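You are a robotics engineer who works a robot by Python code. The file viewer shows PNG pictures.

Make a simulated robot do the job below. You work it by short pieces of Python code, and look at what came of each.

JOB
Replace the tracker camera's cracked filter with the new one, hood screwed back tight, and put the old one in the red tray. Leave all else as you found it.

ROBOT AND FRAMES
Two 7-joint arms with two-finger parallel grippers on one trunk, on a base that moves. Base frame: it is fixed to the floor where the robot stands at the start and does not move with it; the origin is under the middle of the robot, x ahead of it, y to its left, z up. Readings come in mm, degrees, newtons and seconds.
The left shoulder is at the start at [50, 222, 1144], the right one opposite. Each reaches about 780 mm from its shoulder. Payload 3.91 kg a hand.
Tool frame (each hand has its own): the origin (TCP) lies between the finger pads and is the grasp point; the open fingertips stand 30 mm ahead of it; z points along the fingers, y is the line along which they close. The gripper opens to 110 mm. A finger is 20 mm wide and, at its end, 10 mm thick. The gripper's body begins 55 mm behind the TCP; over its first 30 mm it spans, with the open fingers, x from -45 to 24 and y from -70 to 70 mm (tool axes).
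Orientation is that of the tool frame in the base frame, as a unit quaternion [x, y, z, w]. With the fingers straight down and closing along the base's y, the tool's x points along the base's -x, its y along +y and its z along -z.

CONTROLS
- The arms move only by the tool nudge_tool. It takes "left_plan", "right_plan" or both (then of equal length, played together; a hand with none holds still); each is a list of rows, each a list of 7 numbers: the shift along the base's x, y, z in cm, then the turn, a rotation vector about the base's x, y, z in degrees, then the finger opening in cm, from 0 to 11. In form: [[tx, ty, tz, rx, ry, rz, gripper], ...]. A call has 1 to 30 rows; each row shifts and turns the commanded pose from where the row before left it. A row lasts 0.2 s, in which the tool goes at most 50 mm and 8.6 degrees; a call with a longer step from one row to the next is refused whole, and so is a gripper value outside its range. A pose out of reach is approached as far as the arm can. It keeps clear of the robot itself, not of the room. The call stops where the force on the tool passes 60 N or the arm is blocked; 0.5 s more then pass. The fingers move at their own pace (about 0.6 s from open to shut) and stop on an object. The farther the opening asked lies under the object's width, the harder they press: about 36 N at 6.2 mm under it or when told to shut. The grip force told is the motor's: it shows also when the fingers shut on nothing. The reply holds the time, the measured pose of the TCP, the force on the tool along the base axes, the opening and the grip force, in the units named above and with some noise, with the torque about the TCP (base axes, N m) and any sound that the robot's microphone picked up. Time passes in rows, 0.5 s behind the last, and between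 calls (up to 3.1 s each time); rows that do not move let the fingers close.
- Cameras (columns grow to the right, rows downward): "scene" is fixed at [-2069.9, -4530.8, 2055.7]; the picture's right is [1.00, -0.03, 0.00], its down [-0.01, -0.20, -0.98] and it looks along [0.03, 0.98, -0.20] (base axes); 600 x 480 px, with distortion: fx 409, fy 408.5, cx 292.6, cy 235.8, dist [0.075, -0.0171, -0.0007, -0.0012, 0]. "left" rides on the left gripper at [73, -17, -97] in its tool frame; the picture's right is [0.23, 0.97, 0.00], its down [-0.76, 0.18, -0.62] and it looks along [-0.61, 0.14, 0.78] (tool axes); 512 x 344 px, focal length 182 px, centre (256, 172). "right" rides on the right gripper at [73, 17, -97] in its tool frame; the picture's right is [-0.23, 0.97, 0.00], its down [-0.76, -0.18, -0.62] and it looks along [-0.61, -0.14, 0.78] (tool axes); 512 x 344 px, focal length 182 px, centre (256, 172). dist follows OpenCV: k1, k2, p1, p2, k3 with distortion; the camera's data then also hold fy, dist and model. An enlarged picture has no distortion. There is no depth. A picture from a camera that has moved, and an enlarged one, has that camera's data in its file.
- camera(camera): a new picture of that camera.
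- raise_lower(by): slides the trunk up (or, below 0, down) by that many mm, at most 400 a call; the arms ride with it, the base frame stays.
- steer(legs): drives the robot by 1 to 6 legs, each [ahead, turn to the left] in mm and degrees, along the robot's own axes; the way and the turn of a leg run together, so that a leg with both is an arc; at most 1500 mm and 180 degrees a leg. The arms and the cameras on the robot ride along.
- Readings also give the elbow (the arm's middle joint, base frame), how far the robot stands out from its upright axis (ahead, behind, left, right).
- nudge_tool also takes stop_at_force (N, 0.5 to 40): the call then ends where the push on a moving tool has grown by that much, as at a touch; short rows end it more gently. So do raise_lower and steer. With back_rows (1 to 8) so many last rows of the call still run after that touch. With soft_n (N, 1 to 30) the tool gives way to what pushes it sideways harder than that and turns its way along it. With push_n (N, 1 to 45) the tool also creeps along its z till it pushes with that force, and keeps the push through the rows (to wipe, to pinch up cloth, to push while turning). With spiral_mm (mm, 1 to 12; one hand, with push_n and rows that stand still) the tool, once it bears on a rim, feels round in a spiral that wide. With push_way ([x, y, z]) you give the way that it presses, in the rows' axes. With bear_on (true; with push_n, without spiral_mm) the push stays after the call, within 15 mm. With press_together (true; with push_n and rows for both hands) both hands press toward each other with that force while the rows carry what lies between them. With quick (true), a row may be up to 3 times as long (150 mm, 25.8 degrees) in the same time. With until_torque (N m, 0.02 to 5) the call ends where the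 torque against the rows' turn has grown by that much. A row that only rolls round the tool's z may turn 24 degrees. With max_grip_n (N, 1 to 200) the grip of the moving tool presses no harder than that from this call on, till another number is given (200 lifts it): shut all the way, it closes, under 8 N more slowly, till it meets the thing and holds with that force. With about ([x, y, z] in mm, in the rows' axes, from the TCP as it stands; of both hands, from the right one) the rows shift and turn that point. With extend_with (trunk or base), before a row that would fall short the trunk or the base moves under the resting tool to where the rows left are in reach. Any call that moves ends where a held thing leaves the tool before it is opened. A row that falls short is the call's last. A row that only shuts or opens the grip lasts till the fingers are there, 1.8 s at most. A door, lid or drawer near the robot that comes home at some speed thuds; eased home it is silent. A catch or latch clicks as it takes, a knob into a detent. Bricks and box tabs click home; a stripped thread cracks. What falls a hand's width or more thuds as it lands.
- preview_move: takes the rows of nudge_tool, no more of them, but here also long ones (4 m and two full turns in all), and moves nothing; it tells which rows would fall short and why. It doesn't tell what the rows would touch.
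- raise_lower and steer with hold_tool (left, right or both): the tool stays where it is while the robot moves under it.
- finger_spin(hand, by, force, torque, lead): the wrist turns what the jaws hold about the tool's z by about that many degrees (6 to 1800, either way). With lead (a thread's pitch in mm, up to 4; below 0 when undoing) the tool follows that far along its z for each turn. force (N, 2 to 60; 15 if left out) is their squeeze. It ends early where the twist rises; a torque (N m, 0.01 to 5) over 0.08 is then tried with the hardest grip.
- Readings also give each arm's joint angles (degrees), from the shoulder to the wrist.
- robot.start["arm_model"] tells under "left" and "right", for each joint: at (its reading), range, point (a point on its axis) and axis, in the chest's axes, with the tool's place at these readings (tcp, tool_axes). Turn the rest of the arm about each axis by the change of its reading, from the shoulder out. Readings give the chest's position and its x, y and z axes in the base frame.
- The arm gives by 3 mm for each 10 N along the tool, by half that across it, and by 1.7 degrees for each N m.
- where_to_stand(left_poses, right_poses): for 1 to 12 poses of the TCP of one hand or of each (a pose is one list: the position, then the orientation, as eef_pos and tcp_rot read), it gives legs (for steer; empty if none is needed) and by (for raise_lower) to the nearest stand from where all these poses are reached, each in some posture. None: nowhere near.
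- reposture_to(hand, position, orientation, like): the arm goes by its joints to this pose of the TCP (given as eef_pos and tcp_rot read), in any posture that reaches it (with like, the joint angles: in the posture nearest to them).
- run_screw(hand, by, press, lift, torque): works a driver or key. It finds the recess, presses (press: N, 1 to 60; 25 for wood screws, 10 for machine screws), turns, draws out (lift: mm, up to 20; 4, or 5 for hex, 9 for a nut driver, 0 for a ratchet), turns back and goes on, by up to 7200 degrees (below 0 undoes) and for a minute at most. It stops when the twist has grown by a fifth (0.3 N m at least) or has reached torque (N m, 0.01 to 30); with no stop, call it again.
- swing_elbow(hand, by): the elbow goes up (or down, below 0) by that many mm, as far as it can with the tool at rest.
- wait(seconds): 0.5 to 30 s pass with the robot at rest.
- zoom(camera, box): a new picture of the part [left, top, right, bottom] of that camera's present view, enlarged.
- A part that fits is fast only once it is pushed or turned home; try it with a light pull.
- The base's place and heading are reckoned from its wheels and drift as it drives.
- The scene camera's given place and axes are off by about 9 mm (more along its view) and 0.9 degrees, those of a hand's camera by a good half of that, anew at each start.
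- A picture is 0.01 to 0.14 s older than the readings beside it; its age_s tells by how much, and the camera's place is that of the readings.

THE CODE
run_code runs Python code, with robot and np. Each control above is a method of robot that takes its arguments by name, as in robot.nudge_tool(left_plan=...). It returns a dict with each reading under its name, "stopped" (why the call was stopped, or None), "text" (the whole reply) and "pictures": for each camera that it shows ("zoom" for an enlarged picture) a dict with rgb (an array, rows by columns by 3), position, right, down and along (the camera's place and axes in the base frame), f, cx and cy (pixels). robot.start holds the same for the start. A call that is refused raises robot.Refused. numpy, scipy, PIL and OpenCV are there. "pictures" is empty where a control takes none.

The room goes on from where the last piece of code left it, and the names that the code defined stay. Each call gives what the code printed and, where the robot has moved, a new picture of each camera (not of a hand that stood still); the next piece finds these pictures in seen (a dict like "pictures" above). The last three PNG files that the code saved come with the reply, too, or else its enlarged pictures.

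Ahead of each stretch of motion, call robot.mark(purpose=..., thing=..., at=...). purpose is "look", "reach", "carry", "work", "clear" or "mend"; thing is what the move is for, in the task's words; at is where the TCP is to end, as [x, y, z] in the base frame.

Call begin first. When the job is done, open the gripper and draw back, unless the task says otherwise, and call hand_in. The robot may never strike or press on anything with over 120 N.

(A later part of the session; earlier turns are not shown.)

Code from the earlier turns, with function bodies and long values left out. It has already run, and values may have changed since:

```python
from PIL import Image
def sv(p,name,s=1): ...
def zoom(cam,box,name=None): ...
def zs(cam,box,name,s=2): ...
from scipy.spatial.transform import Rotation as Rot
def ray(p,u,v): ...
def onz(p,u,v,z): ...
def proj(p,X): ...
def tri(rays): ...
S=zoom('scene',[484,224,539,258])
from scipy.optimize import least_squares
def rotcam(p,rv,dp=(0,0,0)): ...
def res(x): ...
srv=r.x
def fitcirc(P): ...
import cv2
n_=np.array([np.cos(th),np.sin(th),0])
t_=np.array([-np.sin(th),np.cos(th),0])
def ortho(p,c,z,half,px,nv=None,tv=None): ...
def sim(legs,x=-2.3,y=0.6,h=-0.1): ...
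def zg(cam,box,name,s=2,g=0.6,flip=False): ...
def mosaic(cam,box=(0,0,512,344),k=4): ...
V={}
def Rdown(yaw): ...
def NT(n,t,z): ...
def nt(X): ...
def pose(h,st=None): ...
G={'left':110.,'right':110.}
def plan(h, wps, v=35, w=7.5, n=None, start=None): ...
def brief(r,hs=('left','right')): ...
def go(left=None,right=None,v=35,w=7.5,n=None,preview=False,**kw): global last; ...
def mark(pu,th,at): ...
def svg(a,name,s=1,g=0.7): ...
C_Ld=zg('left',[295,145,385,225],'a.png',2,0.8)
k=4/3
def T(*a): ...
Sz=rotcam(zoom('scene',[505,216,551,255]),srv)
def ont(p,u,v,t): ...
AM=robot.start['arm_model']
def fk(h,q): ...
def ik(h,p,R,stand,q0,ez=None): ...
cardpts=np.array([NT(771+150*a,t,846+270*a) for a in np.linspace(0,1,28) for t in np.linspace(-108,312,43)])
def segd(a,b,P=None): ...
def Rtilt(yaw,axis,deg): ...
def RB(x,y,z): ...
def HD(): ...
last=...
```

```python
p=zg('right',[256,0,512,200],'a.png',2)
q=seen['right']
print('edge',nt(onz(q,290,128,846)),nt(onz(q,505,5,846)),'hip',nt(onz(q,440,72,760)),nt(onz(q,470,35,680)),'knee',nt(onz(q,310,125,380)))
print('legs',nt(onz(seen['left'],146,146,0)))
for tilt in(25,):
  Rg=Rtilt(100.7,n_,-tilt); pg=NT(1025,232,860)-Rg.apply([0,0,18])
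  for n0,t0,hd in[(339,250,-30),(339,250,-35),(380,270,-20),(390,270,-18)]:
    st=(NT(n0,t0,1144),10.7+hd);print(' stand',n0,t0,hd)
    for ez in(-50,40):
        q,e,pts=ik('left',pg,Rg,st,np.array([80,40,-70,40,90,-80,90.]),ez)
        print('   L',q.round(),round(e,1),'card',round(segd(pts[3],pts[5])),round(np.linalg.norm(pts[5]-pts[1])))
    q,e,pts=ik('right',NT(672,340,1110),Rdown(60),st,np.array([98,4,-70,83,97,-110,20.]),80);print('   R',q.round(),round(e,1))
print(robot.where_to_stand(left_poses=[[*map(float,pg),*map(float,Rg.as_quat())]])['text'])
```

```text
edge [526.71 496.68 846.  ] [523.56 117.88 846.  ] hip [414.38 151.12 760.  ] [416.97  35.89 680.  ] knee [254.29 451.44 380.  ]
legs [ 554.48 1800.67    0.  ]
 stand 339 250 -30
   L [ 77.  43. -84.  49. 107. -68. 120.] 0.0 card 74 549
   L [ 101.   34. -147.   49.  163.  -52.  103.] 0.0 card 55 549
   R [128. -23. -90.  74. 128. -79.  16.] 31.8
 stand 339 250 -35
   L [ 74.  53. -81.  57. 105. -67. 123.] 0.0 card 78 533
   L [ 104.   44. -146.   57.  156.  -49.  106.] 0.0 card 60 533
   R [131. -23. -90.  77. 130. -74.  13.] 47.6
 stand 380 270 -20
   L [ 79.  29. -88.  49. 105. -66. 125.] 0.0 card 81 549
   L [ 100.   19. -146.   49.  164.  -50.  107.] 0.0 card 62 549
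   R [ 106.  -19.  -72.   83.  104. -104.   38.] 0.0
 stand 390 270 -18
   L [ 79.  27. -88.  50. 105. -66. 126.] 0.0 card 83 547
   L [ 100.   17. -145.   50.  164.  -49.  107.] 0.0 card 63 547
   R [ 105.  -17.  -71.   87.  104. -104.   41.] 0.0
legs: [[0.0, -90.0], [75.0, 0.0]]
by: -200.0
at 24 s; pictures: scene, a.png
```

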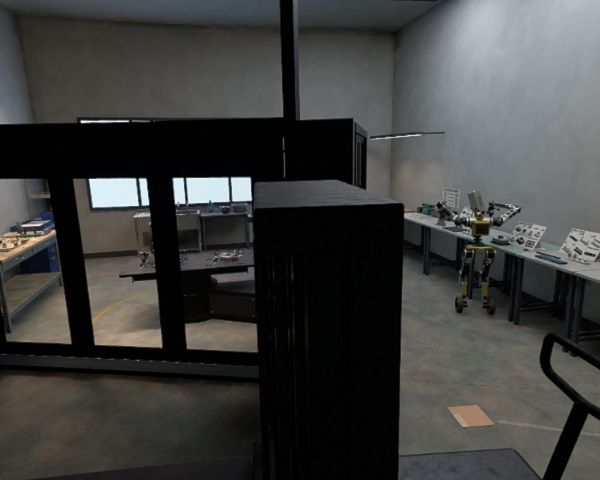

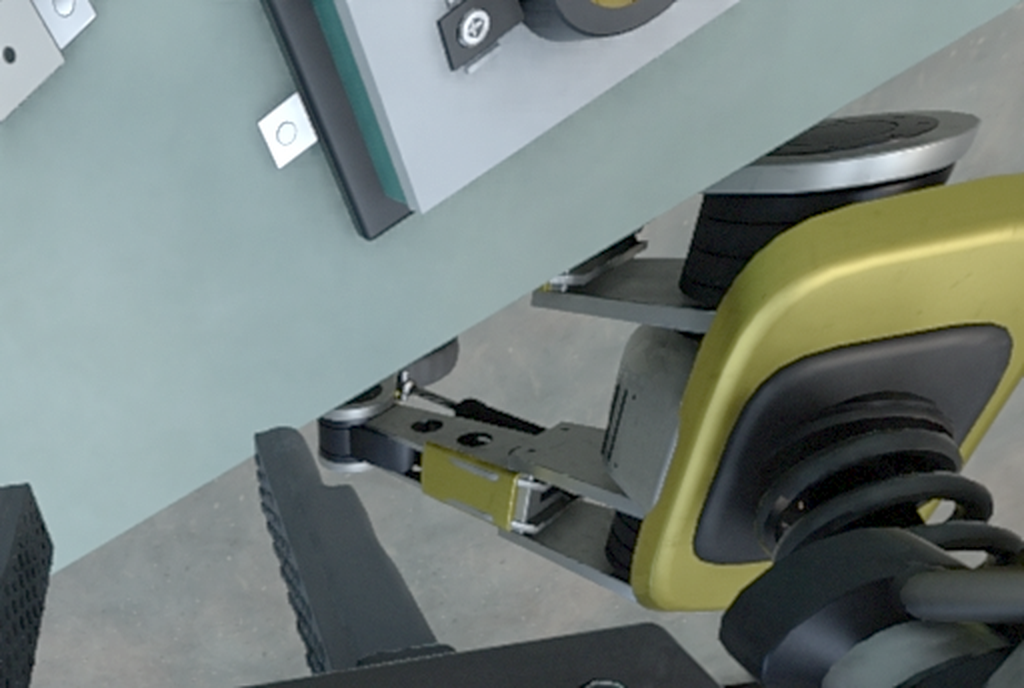

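```python
mark('reach','screwdriver',pg)
last=robot.steer(legs=[[55,-88]]);brief(last);print(last['robot x, y, heading'],nt(last['chest position']))
CMD={h:pose(h) for h in G}
zg('scene',[460,195,560,280],'c.png');
```

```text
t 27.0 stopped stopped in leg 1: the robot was blocked (the scanner: something stands in the base's way); the commanded pose is now the measured one
left [  52.3  813.3 1149.5] nt [202.39 789.45] z [ -0.04   0.16 -57.3 ] yaw 116.9 F [0.3, 0.3, 0.1] T [-0.03, -0.03, 0.02] op 53.0 0.1 q [-26.0, 134.9, 31.5, 87.9, 129.5, -88.7, 60.0]
right [ 569.7  603.8 1139.1] nt [671.9  487.53] z [  0.01   0.11 -57.3 ] yaw 167.0 F [-0.4, -0.7, 0.1] T [-0.01, -0.02, -0.01] op 51.1 0.0 q [134.6, 52.9, -105.4, 114.2, 122.3, -98.3, -30.0]
  > stops so far: 2
  > stopped in leg 1: the robot was blocked (the scanner: something stands in the base's way); the commanded pose is now the measured one
[286.4, 311.9, 76.9] [ 339.45  252.87 1144.1 ]
at 27 s; pictures: scene, right, left, c.png
```

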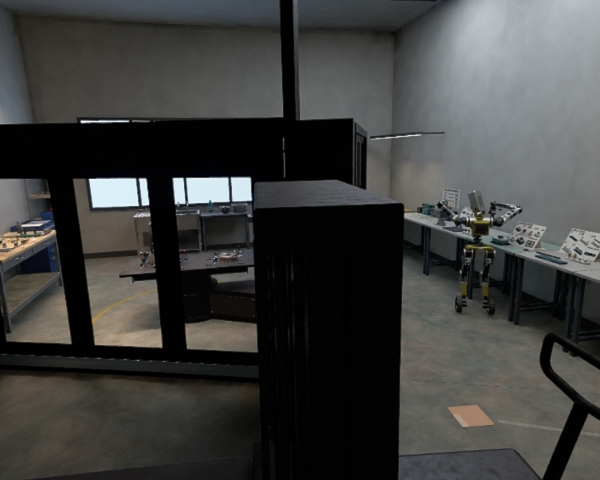

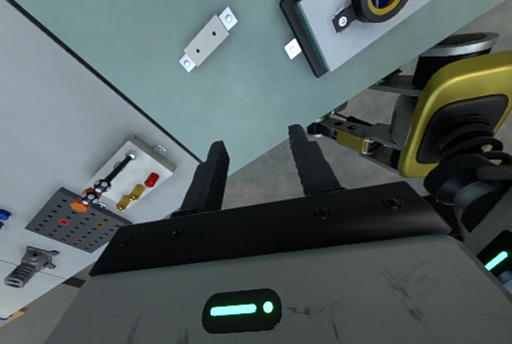

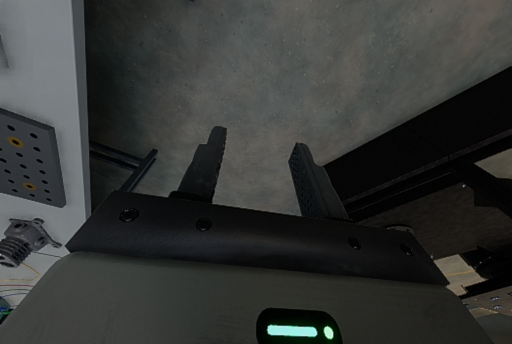

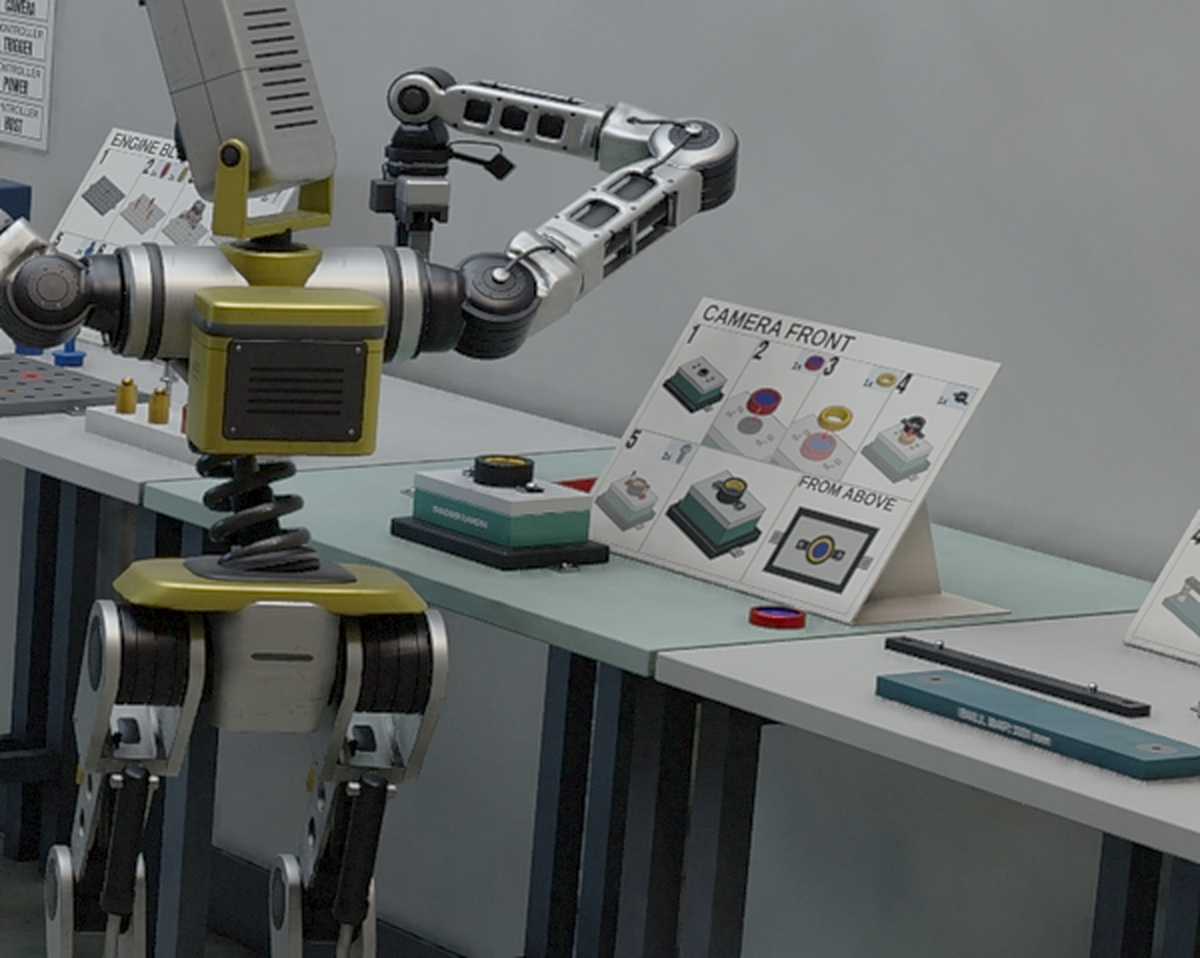

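```python
mark('mend','screwdriver',pg)
go(left=[(RB(345,440,1150),Rdown(HD()+80),52)],w=8.2)
last=robot.steer(legs=[[0,float(10.7-33-HD())]]);brief(last);print(last['robot x, y, heading'],nt(last['chest position']))
CMD={h:pose(h) for h in G}
zg('scene',[460,195,560,280],'c.png');
```

```text
t 28.7 stopped None
left [ -65.5  748.3 1152.1] nt [ 74.57 747.45] z [  0.22  -0.05 -57.3 ] yaw 156.8 F [0.9, -0.1, 0.1] T [0.0, 0.0, -0.02] op 53.0 0.1 q [1.8, 119.6, 10.3, 96.8, 121.3, -97.1, 90.9]
  > left joints allow a turn about the tool's z of: [270.0, -100.0]
  > the trunk leant on something, up to 5 N
  > stops so far: 2
t 31.5 stopped stopped in leg 1: the robot was blocked (no touch is felt); the commanded pose is now the measured one
left [ -63.1  751.5 1151.9] nt [ 77.53 750.15] z [  0.14   0.09 -57.3 ] yaw 156.5 F [-0.9, -0.5, -0.6] T [0.04, -0.04, 0.03] op 53.0 0.0 q [2.8, 119.2, 9.6, 97.0, 120.9, -97.5, 90.9]
right [ 570.8  602.2 1140.7] nt [672.68 485.75] z [  0.01   0.11 -57.3 ] yaw 166.6 F [0.3, 1.1, -0.5] T [-0.02, -0.03, -0.03] op 51.1 0.0 q [134.4, 52.4, -105.3, 113.9, 122.3, -98.2, -30.0]
  > the trunk leant on something, up to 17 N
  > stops so far: 3
  > stopped in leg 1: the robot was blocked (no touch is felt); the commanded pose is now the measured one
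[287.6, 309.2, 76.5] [ 338.98  253.06 1144.2 ]
at 32 s; pictures: scene, left, c.png
```

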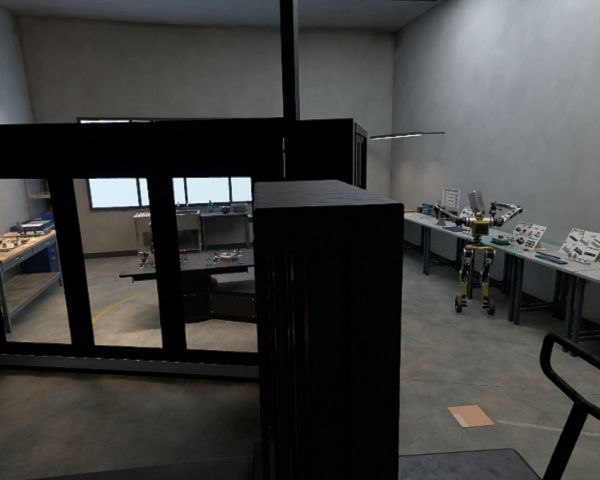

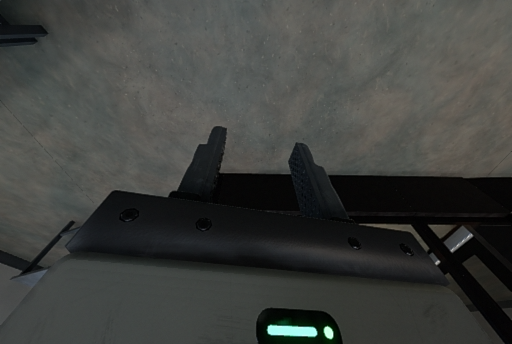

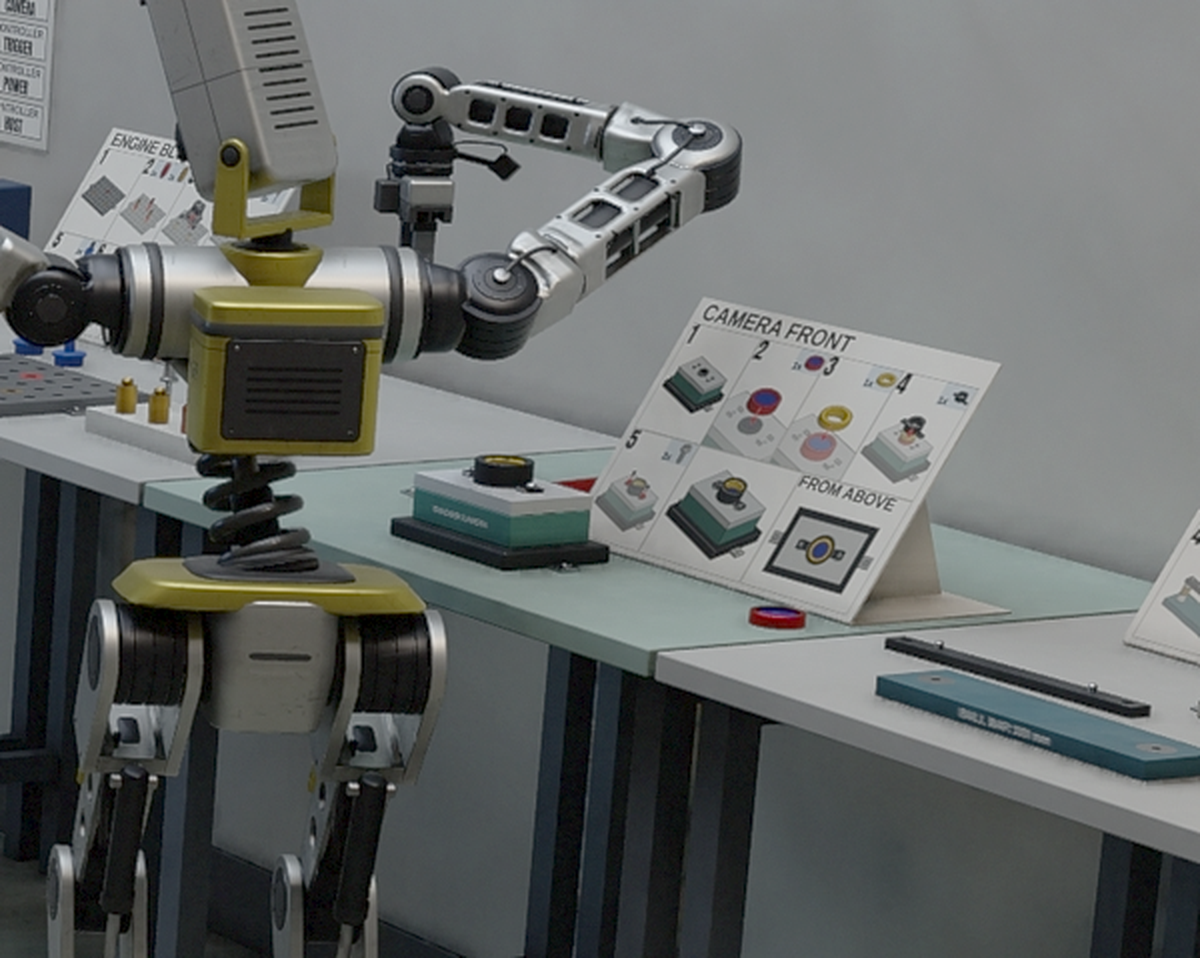

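```python
print(last['text'])
for tilt in(26,30):
  Rg=Rtilt(100.7,n_,-tilt); pg=NT(1025,234,860)-Rg.apply([0,0,18])
  for n0,t0,hd in[(318,207,-35),(318,207,-40),(310,189,-38),(315,300,-38)]:
    st=(NT(n0,t0,1144),10.7+hd);print(tilt,' stand',n0,t0,hd)
    for ez in(-50,10,60):
        q,e,pts=ik('left',pg,Rg,st,np.array([80,40,-70,40,90,-80,90.]),ez)
        print('   L',q.round(),round(e,1),'card',round(segd(pts[3],pts[5])),round(np.linalg.norm(pts[5]-pts[1])),pts[3][2].round())
```

```text
time: 31.5
left_eef_pos: [-63.1, 751.5, 1151.9]
left_tcp_rot: [0.979, -0.204, 0.001, -0.001]
left_wrist_force: [-0.9, -0.5, -0.6]
left_wrist_torque: [0.04, -0.04, 0.03]
left_opening: 53.0
left_gripper_force: 0.0
left_joint angles: [2.8, 119.2, 9.6, 97.0, 120.9, -97.5, 90.9]
left_elbow: [-168.1, 483.6, 1292.9]
right_eef_pos: [570.8, 602.2, 1140.7]
right_tcp_rot: [0.993, -0.117, 0.0, -0.001]
right_wrist_force: [0.3, 1.1, -0.5]
right_wrist_torque: [-0.02, -0.03, -0.03]
right_opening: 51.1
right_gripper_force: 0.0
right_joint angles: [134.4, 52.4, -105.3, 113.9, 122.3, -98.2, -30.0]
right_elbow: [765.8, 391.8, 1279.7]
the trunk leant on something, up to 17 N
trunk travel left (down, up): [-387.0, 96.0]
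robot x, y, heading: [287.6, 309.2, 76.5]
stands out: [406.0, 293.0, 547.0, 512.0]
chest position: [286.1, 311.6, 1144.2]
chest axes: [[0.2373, 0.9714, 0.0001], [-0.9714, 0.2373, -0.0007], [-0.0007, 0.0001, 1.0]]
stops so far: 3
stopped in leg 1: the robot was blocked (no touch is felt); the commanded pose is now the measured one
26  stand 318 207 -35
   L [ 73.  55. -80.  50. 109. -69. 113.] 0.0 card 67 548 1094.0
   L [  96.   51. -130.   50.  146.  -58.  103.] 0.0 card 57 548 1153.0
   L [ 102.   47. -147.   50.  161.  -55.   97.] 0.0 card 50 548 1171.0
26  stand 318 207 -40
   L [ 68.  64. -74.  56. 108. -69. 115.] 0.0 card 70 535 1094.0
   L [  98.   62. -128.   56.  139.  -57.  106.] 0.0 card 62 535 1153.0
   L [ 106.   57. -147.   56.  155.  -53.   99.] 0.0 card 54 535 1176.0
26  stand 310 189 -38
   L [ 70.  61. -77.  50. 110. -70. 110.] 0.0 card 62 547 1094.0
   L [  97.   57. -131.   50.  145.  -59.  101.] 0.0 card 52 547 1153.0
   L [ 103.   53. -147.   50.  159.  -56.   95.] 0.0 card 46 547 1170.0
26  stand 315 300 -38
   L [ 76.  47. -83.  46. 108. -67. 120.] 0.0 card 79 555 1094.0
   L [  96.   43. -133.   46.  149.  -55.  109.] 0.0 card 68 555 1153.0
   L [ 100.   39. -147.   46.  164.  -53.  103.] 0.0 card 61 555 1167.0
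30  stand 318 207 -35
   L [ 73.  56. -82.  49. 115. -67. 109.] 0.0 card 76 549 1094.0
   L [  96.   52. -133.   49.  153.  -57.   98.] 0.0 card 66 549 1152.0
   L [ 100.   49. -145.   49.  164.  -55.   93.] 0.1 card 61 549 1165.0
30  stand 318 207 -40
   L [ 67.  65. -75.  56. 114. -66. 111.] 0.0 card 80 536 1094.0
   L [  98.   62. -131.   56.  146.  -55.  101.] 0.0 card 71 536 1153.0
   L [ 105.   58. -147.   56.  160.  -53.   95.] 0.0 card 65 536 1172.0
30  stand 310 189 -38
   L [ 70.  62. -78.  49. 116. -69. 107.] 0.0 card 71 549 1094.0
   L [  97.   58. -134.   49.  153.  -58.   95.] 0.0 card 61 549 1152.0
   L [ 102.   55. -146.   49.  164.  -56.   91.] 0.1 card 56 549 1165.0
30  stand 315 300 -38
   L [ 76.  49. -85.  46. 114. -64. 117.] 0.0 card 89 554 1094.0
   L [  96.   44. -135.   46.  156.  -53.  104.] 0.0 card 78 554 1152.0
   L [  98.   42. -143.   46.  164.  -52.  101.] 0.1 card 75 554 1160.0
at 32 s; pictures: none, as the robot has not moved
```

```python
print([nt(ont(V['L3'],u*k,v*k,312)) for u,v in[(750,393),(825,470),(1013,663)]])
print([nt(ont(V['R1'],u*k,v*k,312)) for u,v in[(951,326),(1023,570)]],nt(onz(V['R1'],383*k,440*k,848)),nt(onz(V['R3'],1098*k,324*k,848)))
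# scene cam refit in the frame of the first stand
kn=[(NT(672.6,340.5,931.8),S,(297/2,378/2)),(NT(671.6,248.3,931.5),S,(422/2,412/2)),(NT(708,-77.5,858.5),S,(918/2,667/2))]
r=least_squares(lambda x:np.concatenate([proj(rotcam(p,x),X)-uv for X,p,uv in kn]+[x*100]),srv);print(r.fun);srv1=r.x
Sz=rotcam(zoom('scene',[505,216,551,255]),srv1)
print([nt(ont(Sz,u/2,v/2,t)) for u,v,t in[(717,845,-104),(1044,274,-104),(390,130,312)]])
```

```text
[array([772.75, 312.  , 850.  ]), array([823.69, 312.  , 936.02]), array([ 903.23,  312.  , 1070.31])]
[array([768.38, 312.  , 850.81]), array([850.78, 312.  , 997.62])] [ 768.12 -111.63  848.  ] [ 768.23 -112.02  848.  ]
[ 2.63 -0.04 -2.11 -0.58 -0.49  0.65 -0.26  3.34  0.5 ]
[array([ 774.69, -104.  ,  846.49]), array([ 927.68, -104.  , 1107.62]), array([ 928.26,  312.  , 1110.69])]
at 32 s; pictures: 136_zoom.png
```

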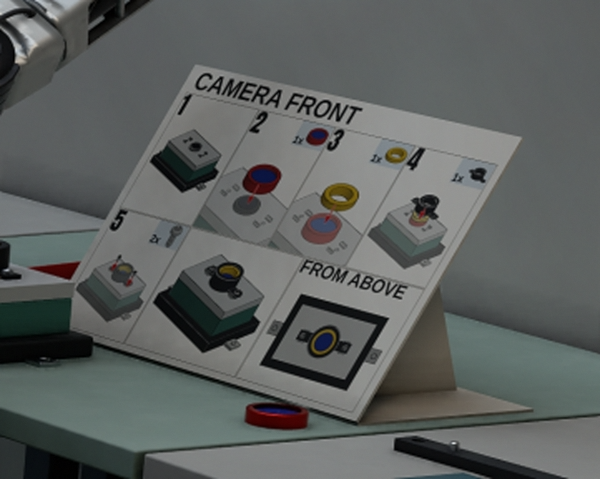

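```python
cardpts=np.array([NT(770+156*a,t,846+265*a) for a in np.linspace(0,1,28) for t in np.linspace(-110,313,43)])
mark('mend','screwdriver',pg)
last=robot.steer(legs=[[-68,0],[0,float(10.7-42-HD())]]);brief(last);print(last['robot x, y, heading'],nt(last['chest position']))
CMD={h:pose(h) for h in G}
zg('scene',[460,195,560,280],'c.png');
```

```text
t 37.1 stopped None
left [ 804.7  415.5 1151. ] nt [867.85 258.87] z [ -0.15   0.06 -57.3 ] yaw 46.2 F [-0.1, -1.1, -0.3] T [0.01, 0.02, 0.0] op 53.0 0.1 q [2.5, 119.3, 9.7, 97.0, 121.0, -97.5, 91.2]
right [ 442.9 -125.9 1140.3] nt [ 411.82 -205.94] z [  0.16  -0.05 -57.3 ] yaw 56.2 F [0.5, -0.8, 0.3] T [0.01, 0.01, 0.02] op 51.1 0.0 q [134.0, 52.5, -105.0, 113.9, 122.0, -98.2, -30.3]
  > the trunk leant on something, up to 12 N
  > stops so far: 3
[269.0, 243.9, -34.1] [ 310.15  189.92 1144.2 ]
at 37 s; pictures: scene, right, left, c.png
```

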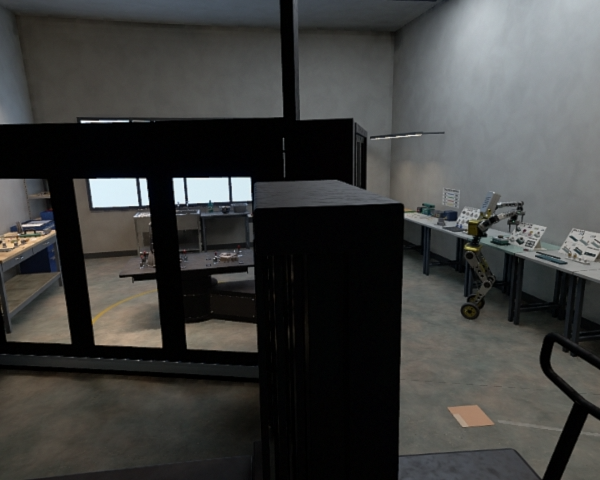

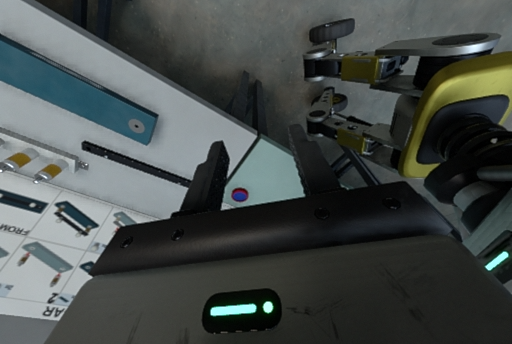

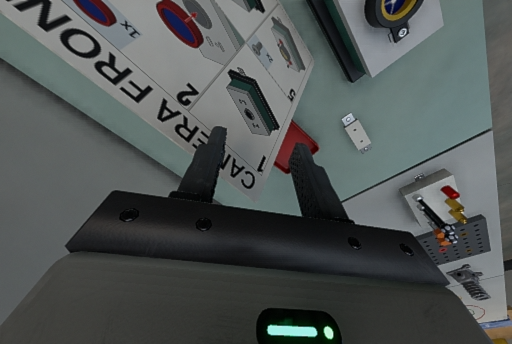

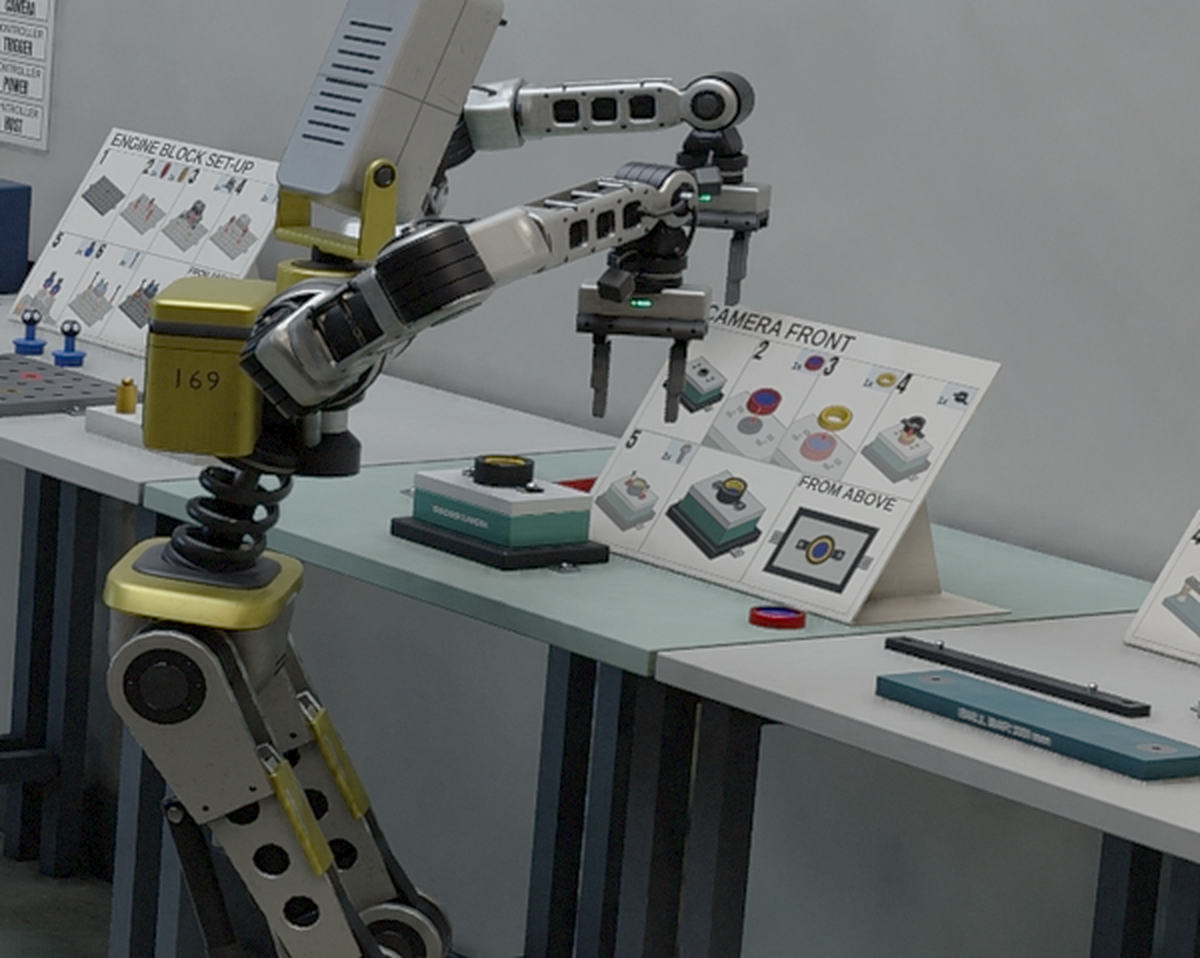

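```python
V['L4']=mosaic('left',(128,0,512,258));V['L4']['st']=last
from PIL import ImageDraw
def overlay(p,pts,name,s=1,crop=None,g=0.7,r=4):
    im=Image.fromarray((255*(p['rgb']/255)**g).astype(np.uint8));im=im.resize((int(im.width*s),int(im.height*s)),Image.LANCZOS);d=ImageDraw.Draw(im)
    for X in pts:
        u,v=(proj(p,X))*s;d.line([u-r,v,u+r,v],fill=(0,255,0));d.line([u,v-r,u,v+r],fill=(0,255,0))
    if crop: im=im.crop([c*s for c in crop])
    im.save(name)
overlay(V['L4'],[NT(673.5,340.8,932),NT(772.4,495.5,857),NT(773,535.5,857),NT(771,312,848),NT(926,312,1110)],'a.png',1,(512,0,2048,1032))
```

```text
at 37 s; pictures: a.png
```

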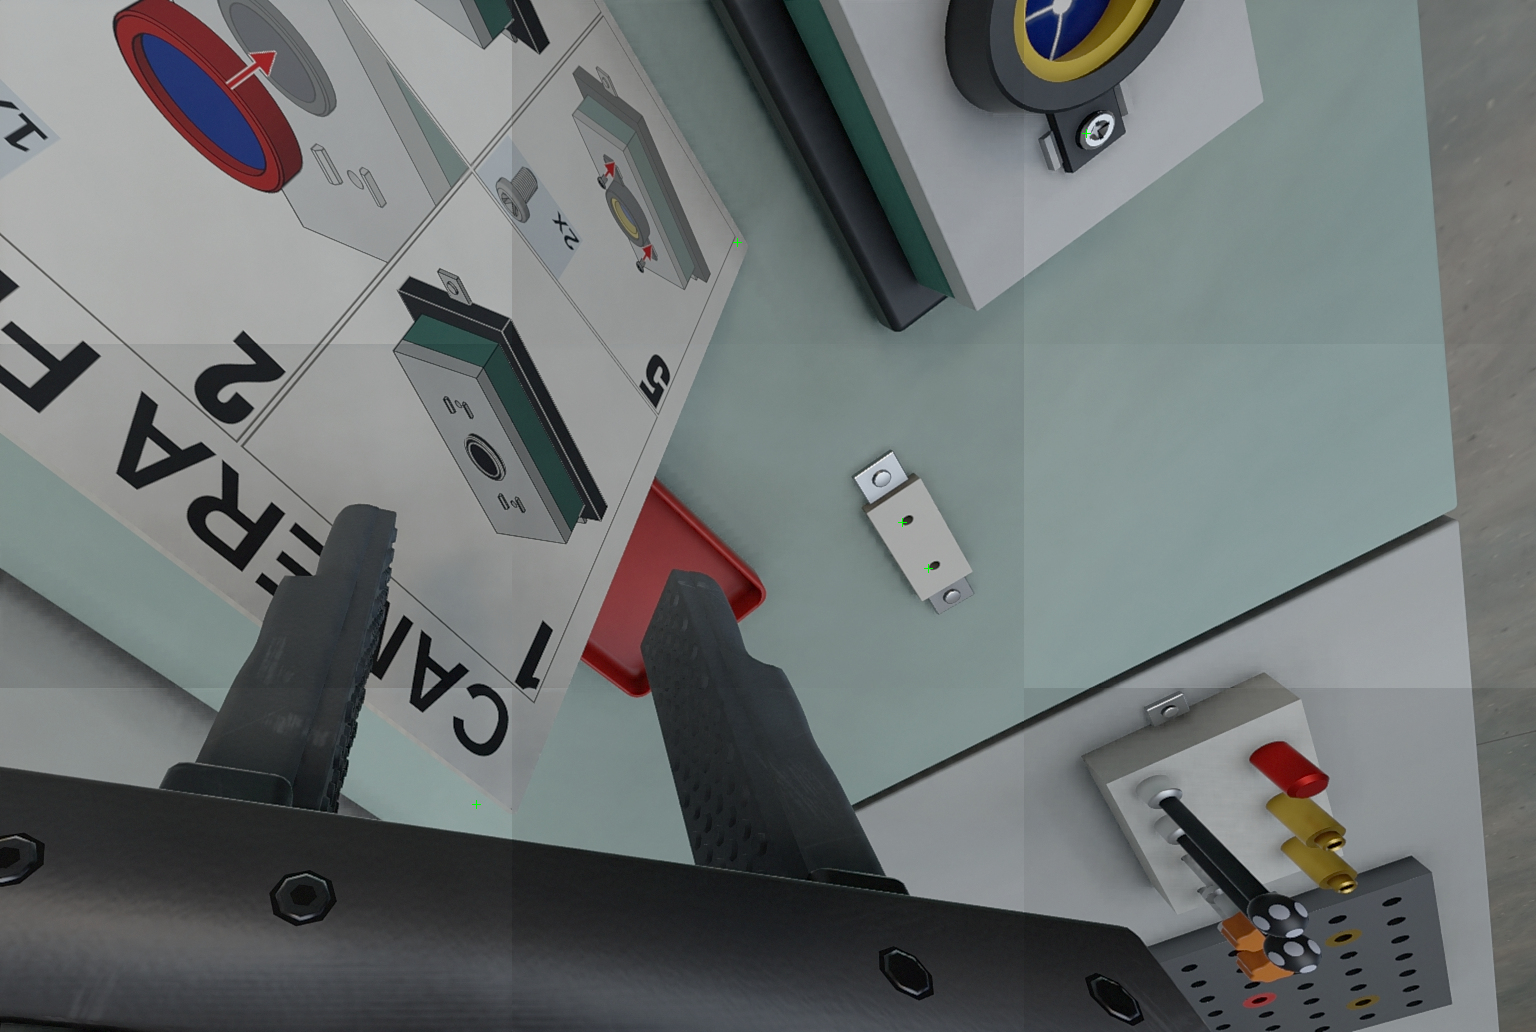

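```python
print(nt(onz(V['L4'],512+514,809,1110)))
Rg=Rtilt(100.7,n_,-30)
w=[(NT(905,400,1150),Rtilt(70,n_,-8),None),(NT(1015,385,1005),Rg,None)]
go(left=w,preview=True)
mark('reach','screwdriver',pg)
go(left=w)
def stand(): return (np.array(last['chest position']),HD())
def armpts(h):
    c,hd=stand();return Rot.from_euler('z',hd,degrees=True).apply(fk(h,last[h+'_joint angles'])[2])+c
pts=armpts('left');print(nt(pts[3]),nt(pts[5]),segd(pts[3],pts[5]),last['chest position'])
V['L5']=mosaic('left',(0,0,512,258));V['L5']['st']=last
svg(V['L5']['rgb'][:1032],'a.png',0.75)
zg('scene',[470,195,540,255],'c.png');
```

```text
[ 919.46  320.25 1110.  ]
every row is in reach
t 39.9 stopped None
left [ 926.9  567.2 1007.5] nt [1016.09  385.24] z [  5.26 -28.33 -49.53] yaw 100.8 F [0.1, -0.3, 0.0] T [0.01, 0.0, -0.02] op 53.0 0.0 q [31.8, 88.4, -22.7, 53.7, 113.3, -91.2, 101.1]
  > left joints allow a turn about the tool's z of: [270.0, -70.0]
  > stops so far: 3
[ 729.24  505.4  1140.61] [1015.2   480.45 1171.04] 182.11110799722303 [269.4, 244.0, 1144.5]
at 40 s; pictures: scene, left, a.png, c.png
```

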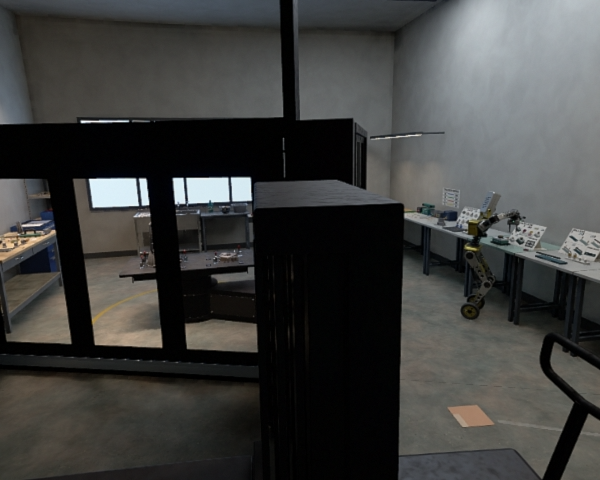

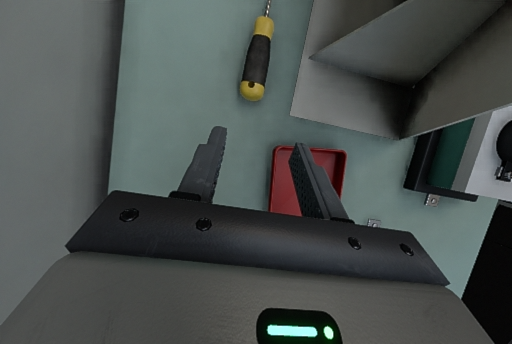

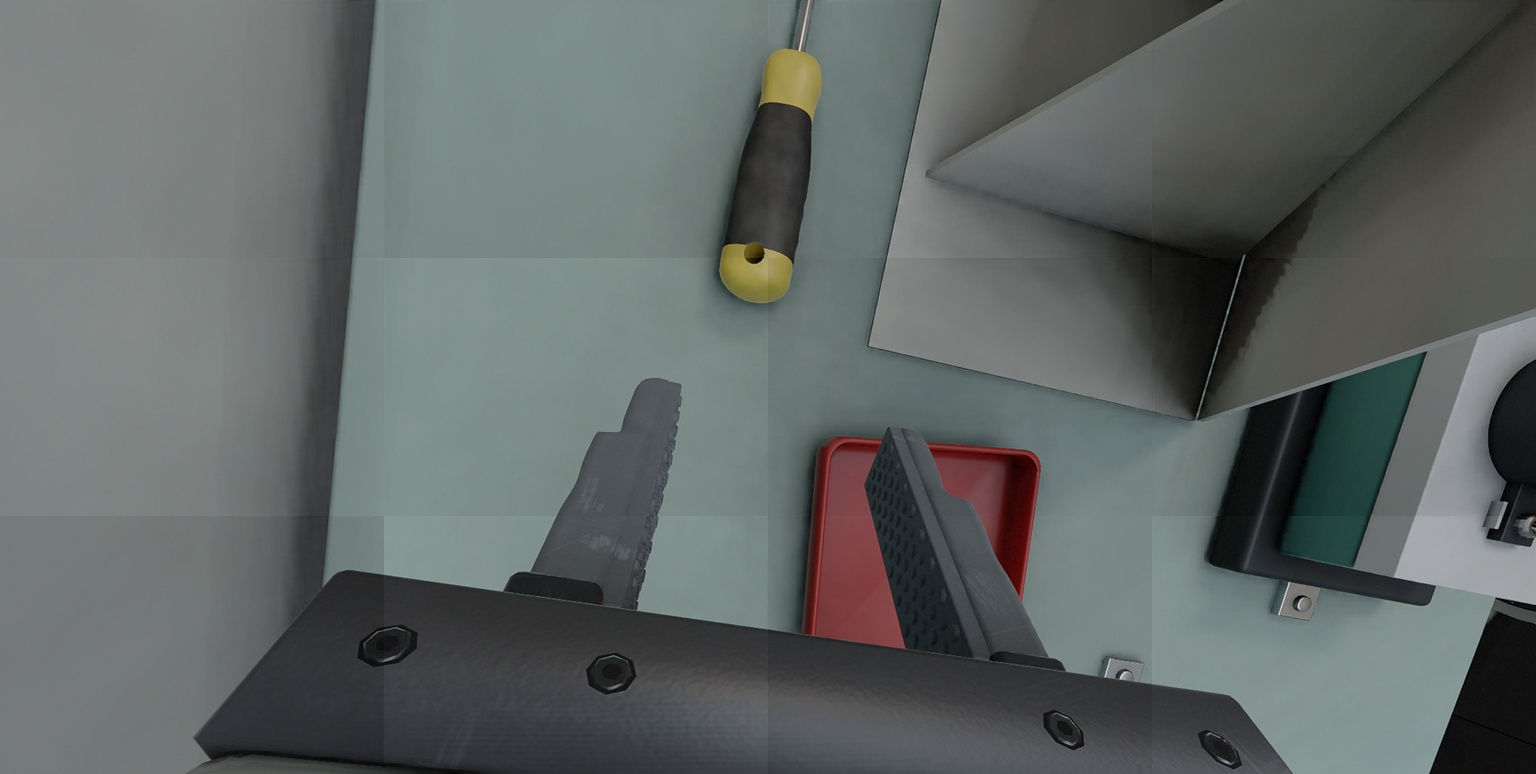

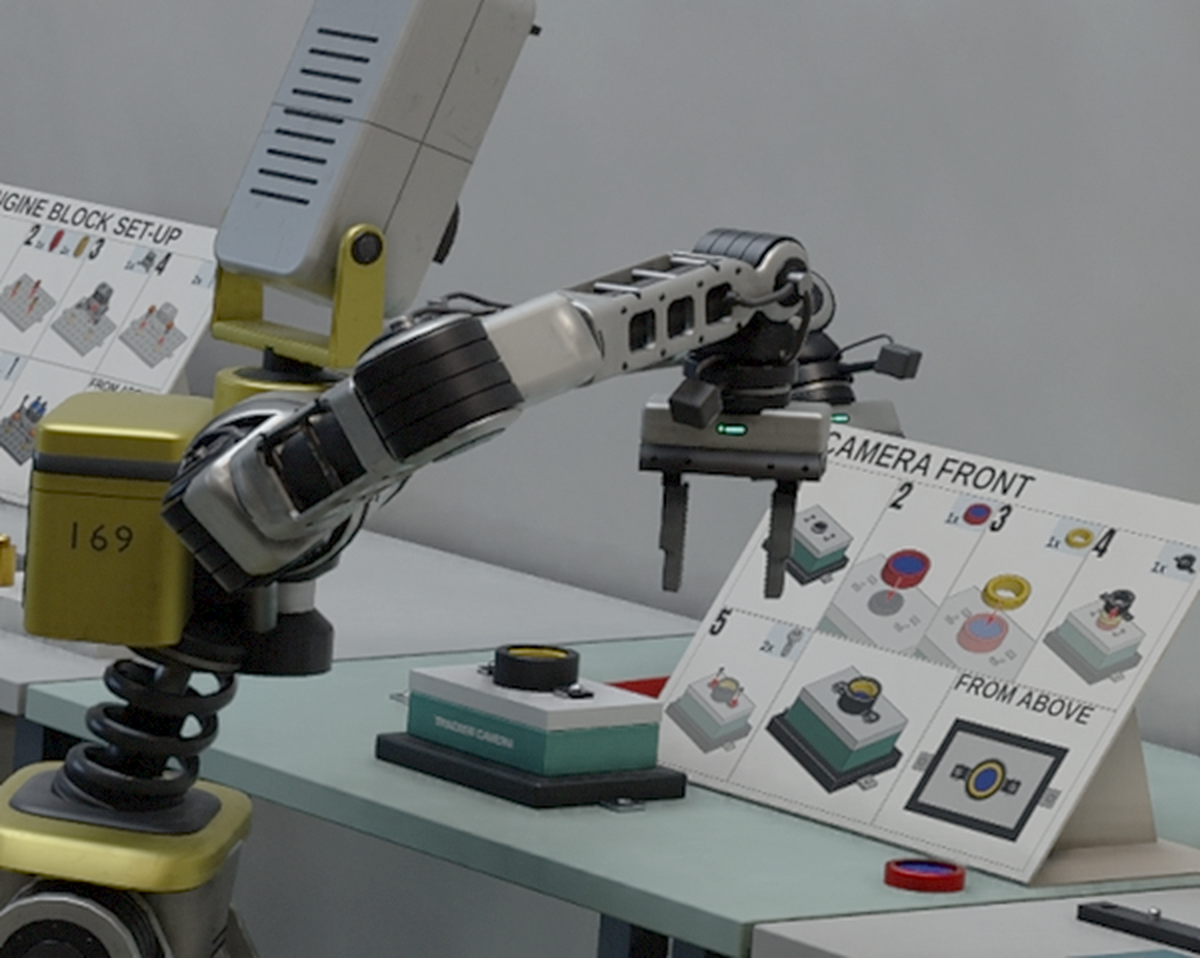

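```python
for nme,sd in(('R1',1),('L1',1),('L3',1),('R3',1),('L4',2),('L5',2)): V[nme]['stand']=sd
OBS=[]
def ob(pt,view,u,v,s=4/3,off=(0,0),sg=1.5): OBS.append((pt,view,u*s+off[0],v*s+off[1],sg))
def obz(pt,view,z,u,v,s=0.5,sg=1.0):
    p=V[view];OBS.append((pt,view,p['cx']+(u*s-z['cx'])*p['f']/z['f'],p['cy']+(v*s-z['cy'])*p['f']/z['f'],sg))
for pt,l in dict(sL=[('L1',234,418),('R1',1067,154),('L3',588,374),('L4',1099,130)],sR=[('R1',854,203),('L3',583,501)],
 h1=[('L1',591,531),('R1',1253,270),('L3',822,90),('L4',908,520)],h2=[('L1',645,541),('R1',1325,256),('L4',934,565)],
 pBL=[('L1',346,499),('R1',1118,253),('L3',686,331),('L4',977,310),('L5',1394,577)],pFL=[('L1',297,326),('L3',498,290),('L4',1263,101)],pFR=[('R1',759,84),('L3',513,519)],
 cL=[('R1',951,326),('L3',750,393),('L4',749,246)],foot=[('L3',985,441),('L5',868,346)],bolt=[('L1',444,379),('L3',621,230),('L5',1304,604)],
 cR=[('R1',383,440),('R3',1098,324)],dh=[('L5',754,253)],tFL=[('L1',1029,253),('L4',1456,507)]).items():
    for vw,u,v in l:
        ob(pt,vw,u,v,1,(512,0)) if vw=='L4' else ob(pt,vw,u,v)
obz('dh','L3',C_Ld,627,181)
CAL={'left':np.zeros(6),'right':np.zeros(6)}
def cal(p,cam=None,c=None):
    c=CAL[cam or p['cam']] if c is None else c
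    M=np.stack([p['right'],p['down'],p['along']],1)
    return rotcam(p,M@np.radians(c[:3]),M@c[3:6])
def BA(ref,extra=None,verbose=True):
    global PT,DR
    pts=sorted({o[0] for o in OBS});vs=sorted({o[1] for o in OBS});sts=sorted({V[v]['stand'] for v in vs}-{ref})
    X0=[tri([ray(V[o[1]],o[2],o[3]) for o in OBS if o[0]==p])[0] for p in pts]
    c0=NT(672,294,0)
    def un(x):
        C={'left':x[:6],'right':x[6:12]};i=12
        D={s:x[i+3*j:i+3*j+3] for j,s in enumerate(sts)};D[ref]=np.zeros(3);i+=3*len(sts)
        E={v:x[i+6*j:i+6*j+6] for j,v in enumerate(vs)};i+=6*len(vs)
        return C,D,E,dict(zip(pts,x[i:].reshape(-1,3)))
    def f(x):
        C,D,E,P=un(x);cams={v:cal(V[v],c=C[V[v]['cam']]+E[v]) for v in vs};r=[]
        Rz={s:cv2.Rodrigues(np.array([0,0,np.radians(d[2])]))[0] for s,d in D.items()}
        for pt,vw,u,v,sg in OBS:
            s=V[vw]['stand'];X=Rz[s]@(P[pt]-c0)+c0+[D[s][0],D[s][1],0];r.append((proj(cams[vw],X)-[u,v])/sg)
        for c in C.values(): r.append(c/[.35,.35,.35,3,3,4])
        for e in E.values(): r.append(e/[.08,.08,.08,.6,.6,.6])
        for d in D.values(): r.append(d/[15,15,1.5])
        if extra:r.append(extra(C,P))
        return np.concatenate(r)
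    r=least_squares(f,np.r_[np.zeros(12+3*len(sts)+6*len(vs)),np.ravel(X0)]);C,DR,E,PT=un(r.x);CAL.update(C)
    sd=np.sqrt(np.diag(np.linalg.pinv(r.jac.T@r.jac)))
    print('rms',np.sqrt(np.mean(r.fun[:2*len(OBS)]**2)),C,'sd',sd[:12],DR)
    for o,e in zip(OBS,r.fun[:2*len(OBS)].reshape(-1,2)):
        if abs(e).max()>2:print('  out',o[:2],e)
    for v in vs:V[v]['E']=E[v]
    if verbose:
        for p in pts:print(p,nt(PT[p]))
BA(2)
q=cal(V['L5'])
for nm,u,v in[('butt',755,302),('c0',793,50),('sh',807,0),('l',721,262),('r',793,272),('l',739,170),('r',810,180),('l',760,103),('r',812,118),('l',763,72),('r',821,78)]:print(nm,nt(onz(q,u*k,v*k,862)))
```

```text
rms 0.3656187972008963 {'left': array([-0.01,  0.04,  0.45, -3.  , -0.17,  1.55]), 'right': array([-0.07,  0.34,  0.1 , -0.97,  1.68,  0.43])} sd [0.2  0.19 0.18 1.42 1.82 2.14 0.27 0.23 0.16 1.64 2.1  2.35] {1: array([ 0.09, -2.54, -0.02]), 2: array([0., 0., 0.])}
bolt [672.26 404.45 855.74]
cL [770.35 315.48 853.46]
cR [ 771.52 -107.81  847.31]
dh [1026.66  294.25  879.23]
foot [961.37 315.1  849.81]
h1 [772.16 496.53 857.09]
h2 [772.68 536.23 857.22]
pBL [721.79 377.07 923.02]
pFL [622.58 376.92 922.47]
pFR [622.43 219.23 925.25]
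sL [672.38 343.37 932.37]
sR [671.89 251.98 932.75]
tFL [525.12 715.75 845.68]
butt [1021.6   309.58  862.  ]
c0 [1025.01  202.83  862.  ]
sh [1022.9   182.31  862.  ]
l [1040.03  295.89  862.  ]
r [1006.82  292.74  862.  ]
l [1039.12  256.    862.  ]
r [1007.03  252.34  862.  ]
l [1035.1   227.07  862.  ]
r [1011.33  227.12  862.  ]
l [1036.14  214.7   862.  ]
r [1010.68  210.38  862.  ]
at 40 s; pictures: none, as the robot has not moved
```

```python
cardpts=np.array([NT(770+153*a,t,846+265*a) for a in np.linspace(0,1,28) for t in np.linspace(-108,317,43)])
pg=NT(1023.3,233,863)-Rg.apply([0,0,20.8]);print(nt(pg))
CMD['left']=pose('left')
mark('reach','screwdriver',pg)
go(left=[(pg+NT(0,14,30),Rg,None)],v=30)
pts=armpts('left');print(nt(pts[3]),nt(pts[5]),segd(pts[3],pts[5]),last['chest position'])
V['L6']=mosaic('left',(128,0,384,258));V['L6'].update(st=last,stand=2)
overlay(cal(V['L6']),[PT['dh'],NT(1023.3,233,863),NT(1023.3,190,863),NT(1023.3,170,863),PT['foot']],'a.png',1,(512,0,1536,1032))
```

```text
[1023.3   243.4   881.01]
t 41.7 stopped None
left [954.3 442.  908.7] nt [1019.77  257.13] z [  5.2  -27.91 -49.77] yaw 100.7 F [-0.1, -0.1, -0.5] T [-0.01, -0.01, 0.03] op 53.0 0.1 q [35.7, 71.8, -27.3, 61.5, 99.5, -78.8, 113.4]
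  > left joints allow a turn about the tool's z of: [280.0, -60.0]
  > stops so far: 3
[ 752.1   458.02 1072.31] [1019.76  349.94 1073.1 ] 73.39048824440539 [269.4, 244.0, 1144.5]
at 42 s; pictures: scene, left, a.png
```

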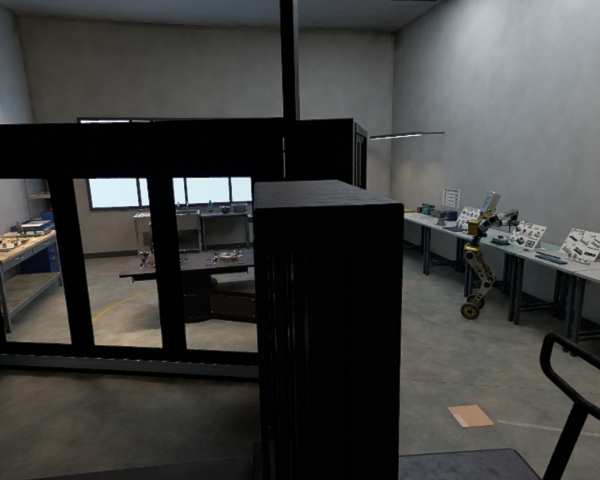

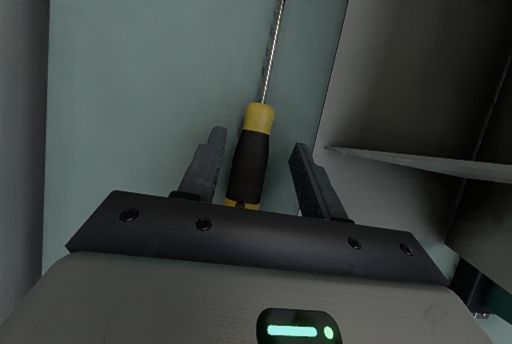

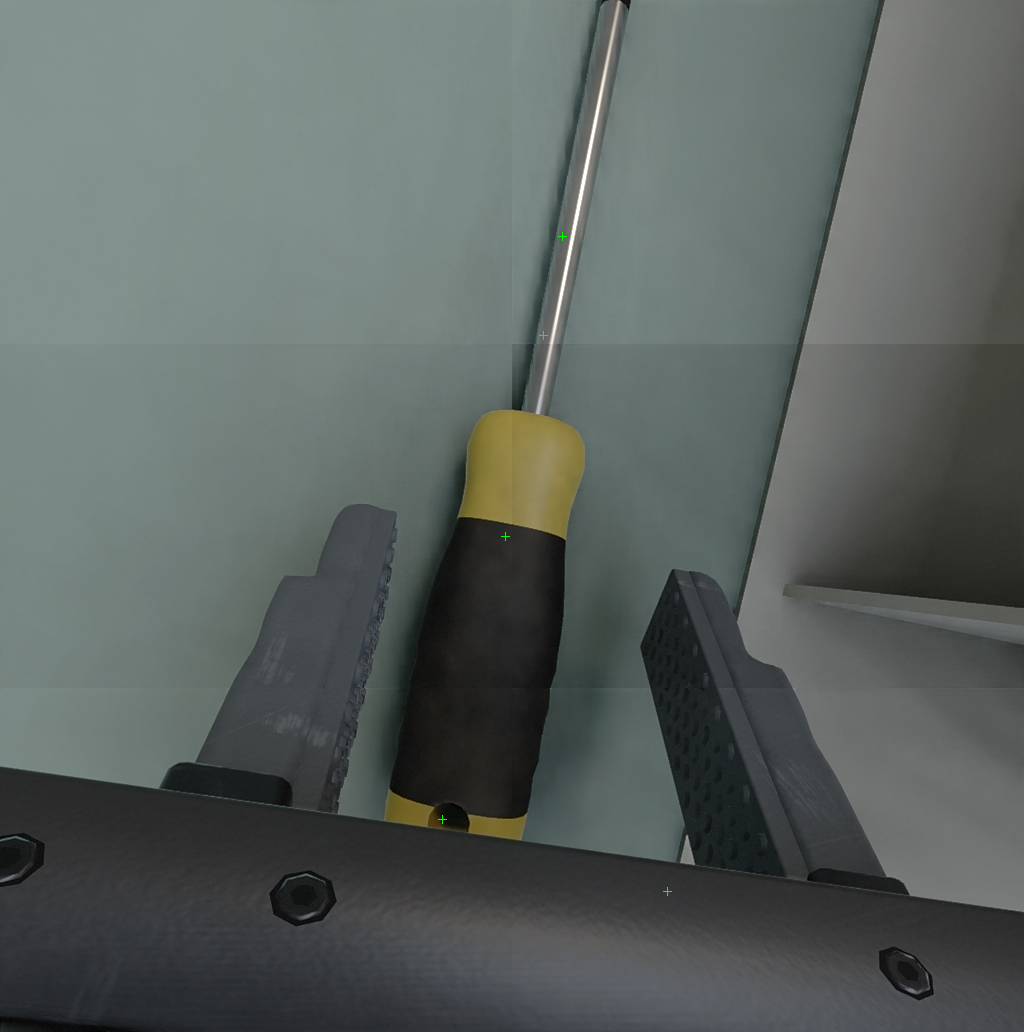

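```python
q=cal(V['L6']);print([nt(onz(q,512+u,v,862)) for u,v in[(613,5),(536,412),(512,528),(468,445),(584,462)]])
pg=NT(1022.3,227,863)-Rg.apply([0,0,20.8])
def corr(h,p): return CMD[h][0]+np.array(p)-pose(h)[0]
mark('reach','screwdriver',pg)
go(left=[(corr('left',pg),None,None)],n=4,stop_at_force=6)
pts=armpts('left');print(segd(pts[3],pts[5]))
if not last['stopped']:
    go(left=[(None,None,0)],n=1)
DRV_PICK=dict(last)
V['L7']=mosaic('left',(128,0,384,258));V['L7'].update(st=last,stand=2)
overlay(cal(V['L7']),[],'a.png',1,(512,0,1536,1032))
```

```text
[array([1021.81,  124.74,  862.  ]), array([1021.63,  205.39,  862.  ]), array([1022.03,  230.78,  862.  ]), array([1034.91,  215.33,  862.  ]), array([1008.97,  213.47,  862.  ])]
t 43.4 stopped None
left [960.4 422.7 880.6] nt [1022.18  237.04] z [  5.28 -27.97 -49.73] yaw 100.7 F [-0.9, 0.4, 0.3] T [0.04, 0.04, -0.03] op 53.0 0.0 q [36.8, 67.4, -28.6, 58.9, 96.5, -76.7, 112.9]
  > left joints allow a turn about the tool's z of: [280.0, -60.0]
  > stops so far: 3
63.24112463857731
t 44.0 stopped None
left [960.4 422.8 880.9] nt [1022.2   237.13] z [  5.28 -27.97 -49.73] yaw 100.7 F [0.1, 0.7, -0.2] T [-0.01, 0.02, 0.01] op 27.6 36.3 q [36.8, 67.4, -28.6, 58.9, 96.6, -76.7, 112.9]
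  > left joints allow a turn about the tool's z of: [280.0, -60.0]
  > stops so far: 3
at 44 s; pictures: scene, left, a.png
```

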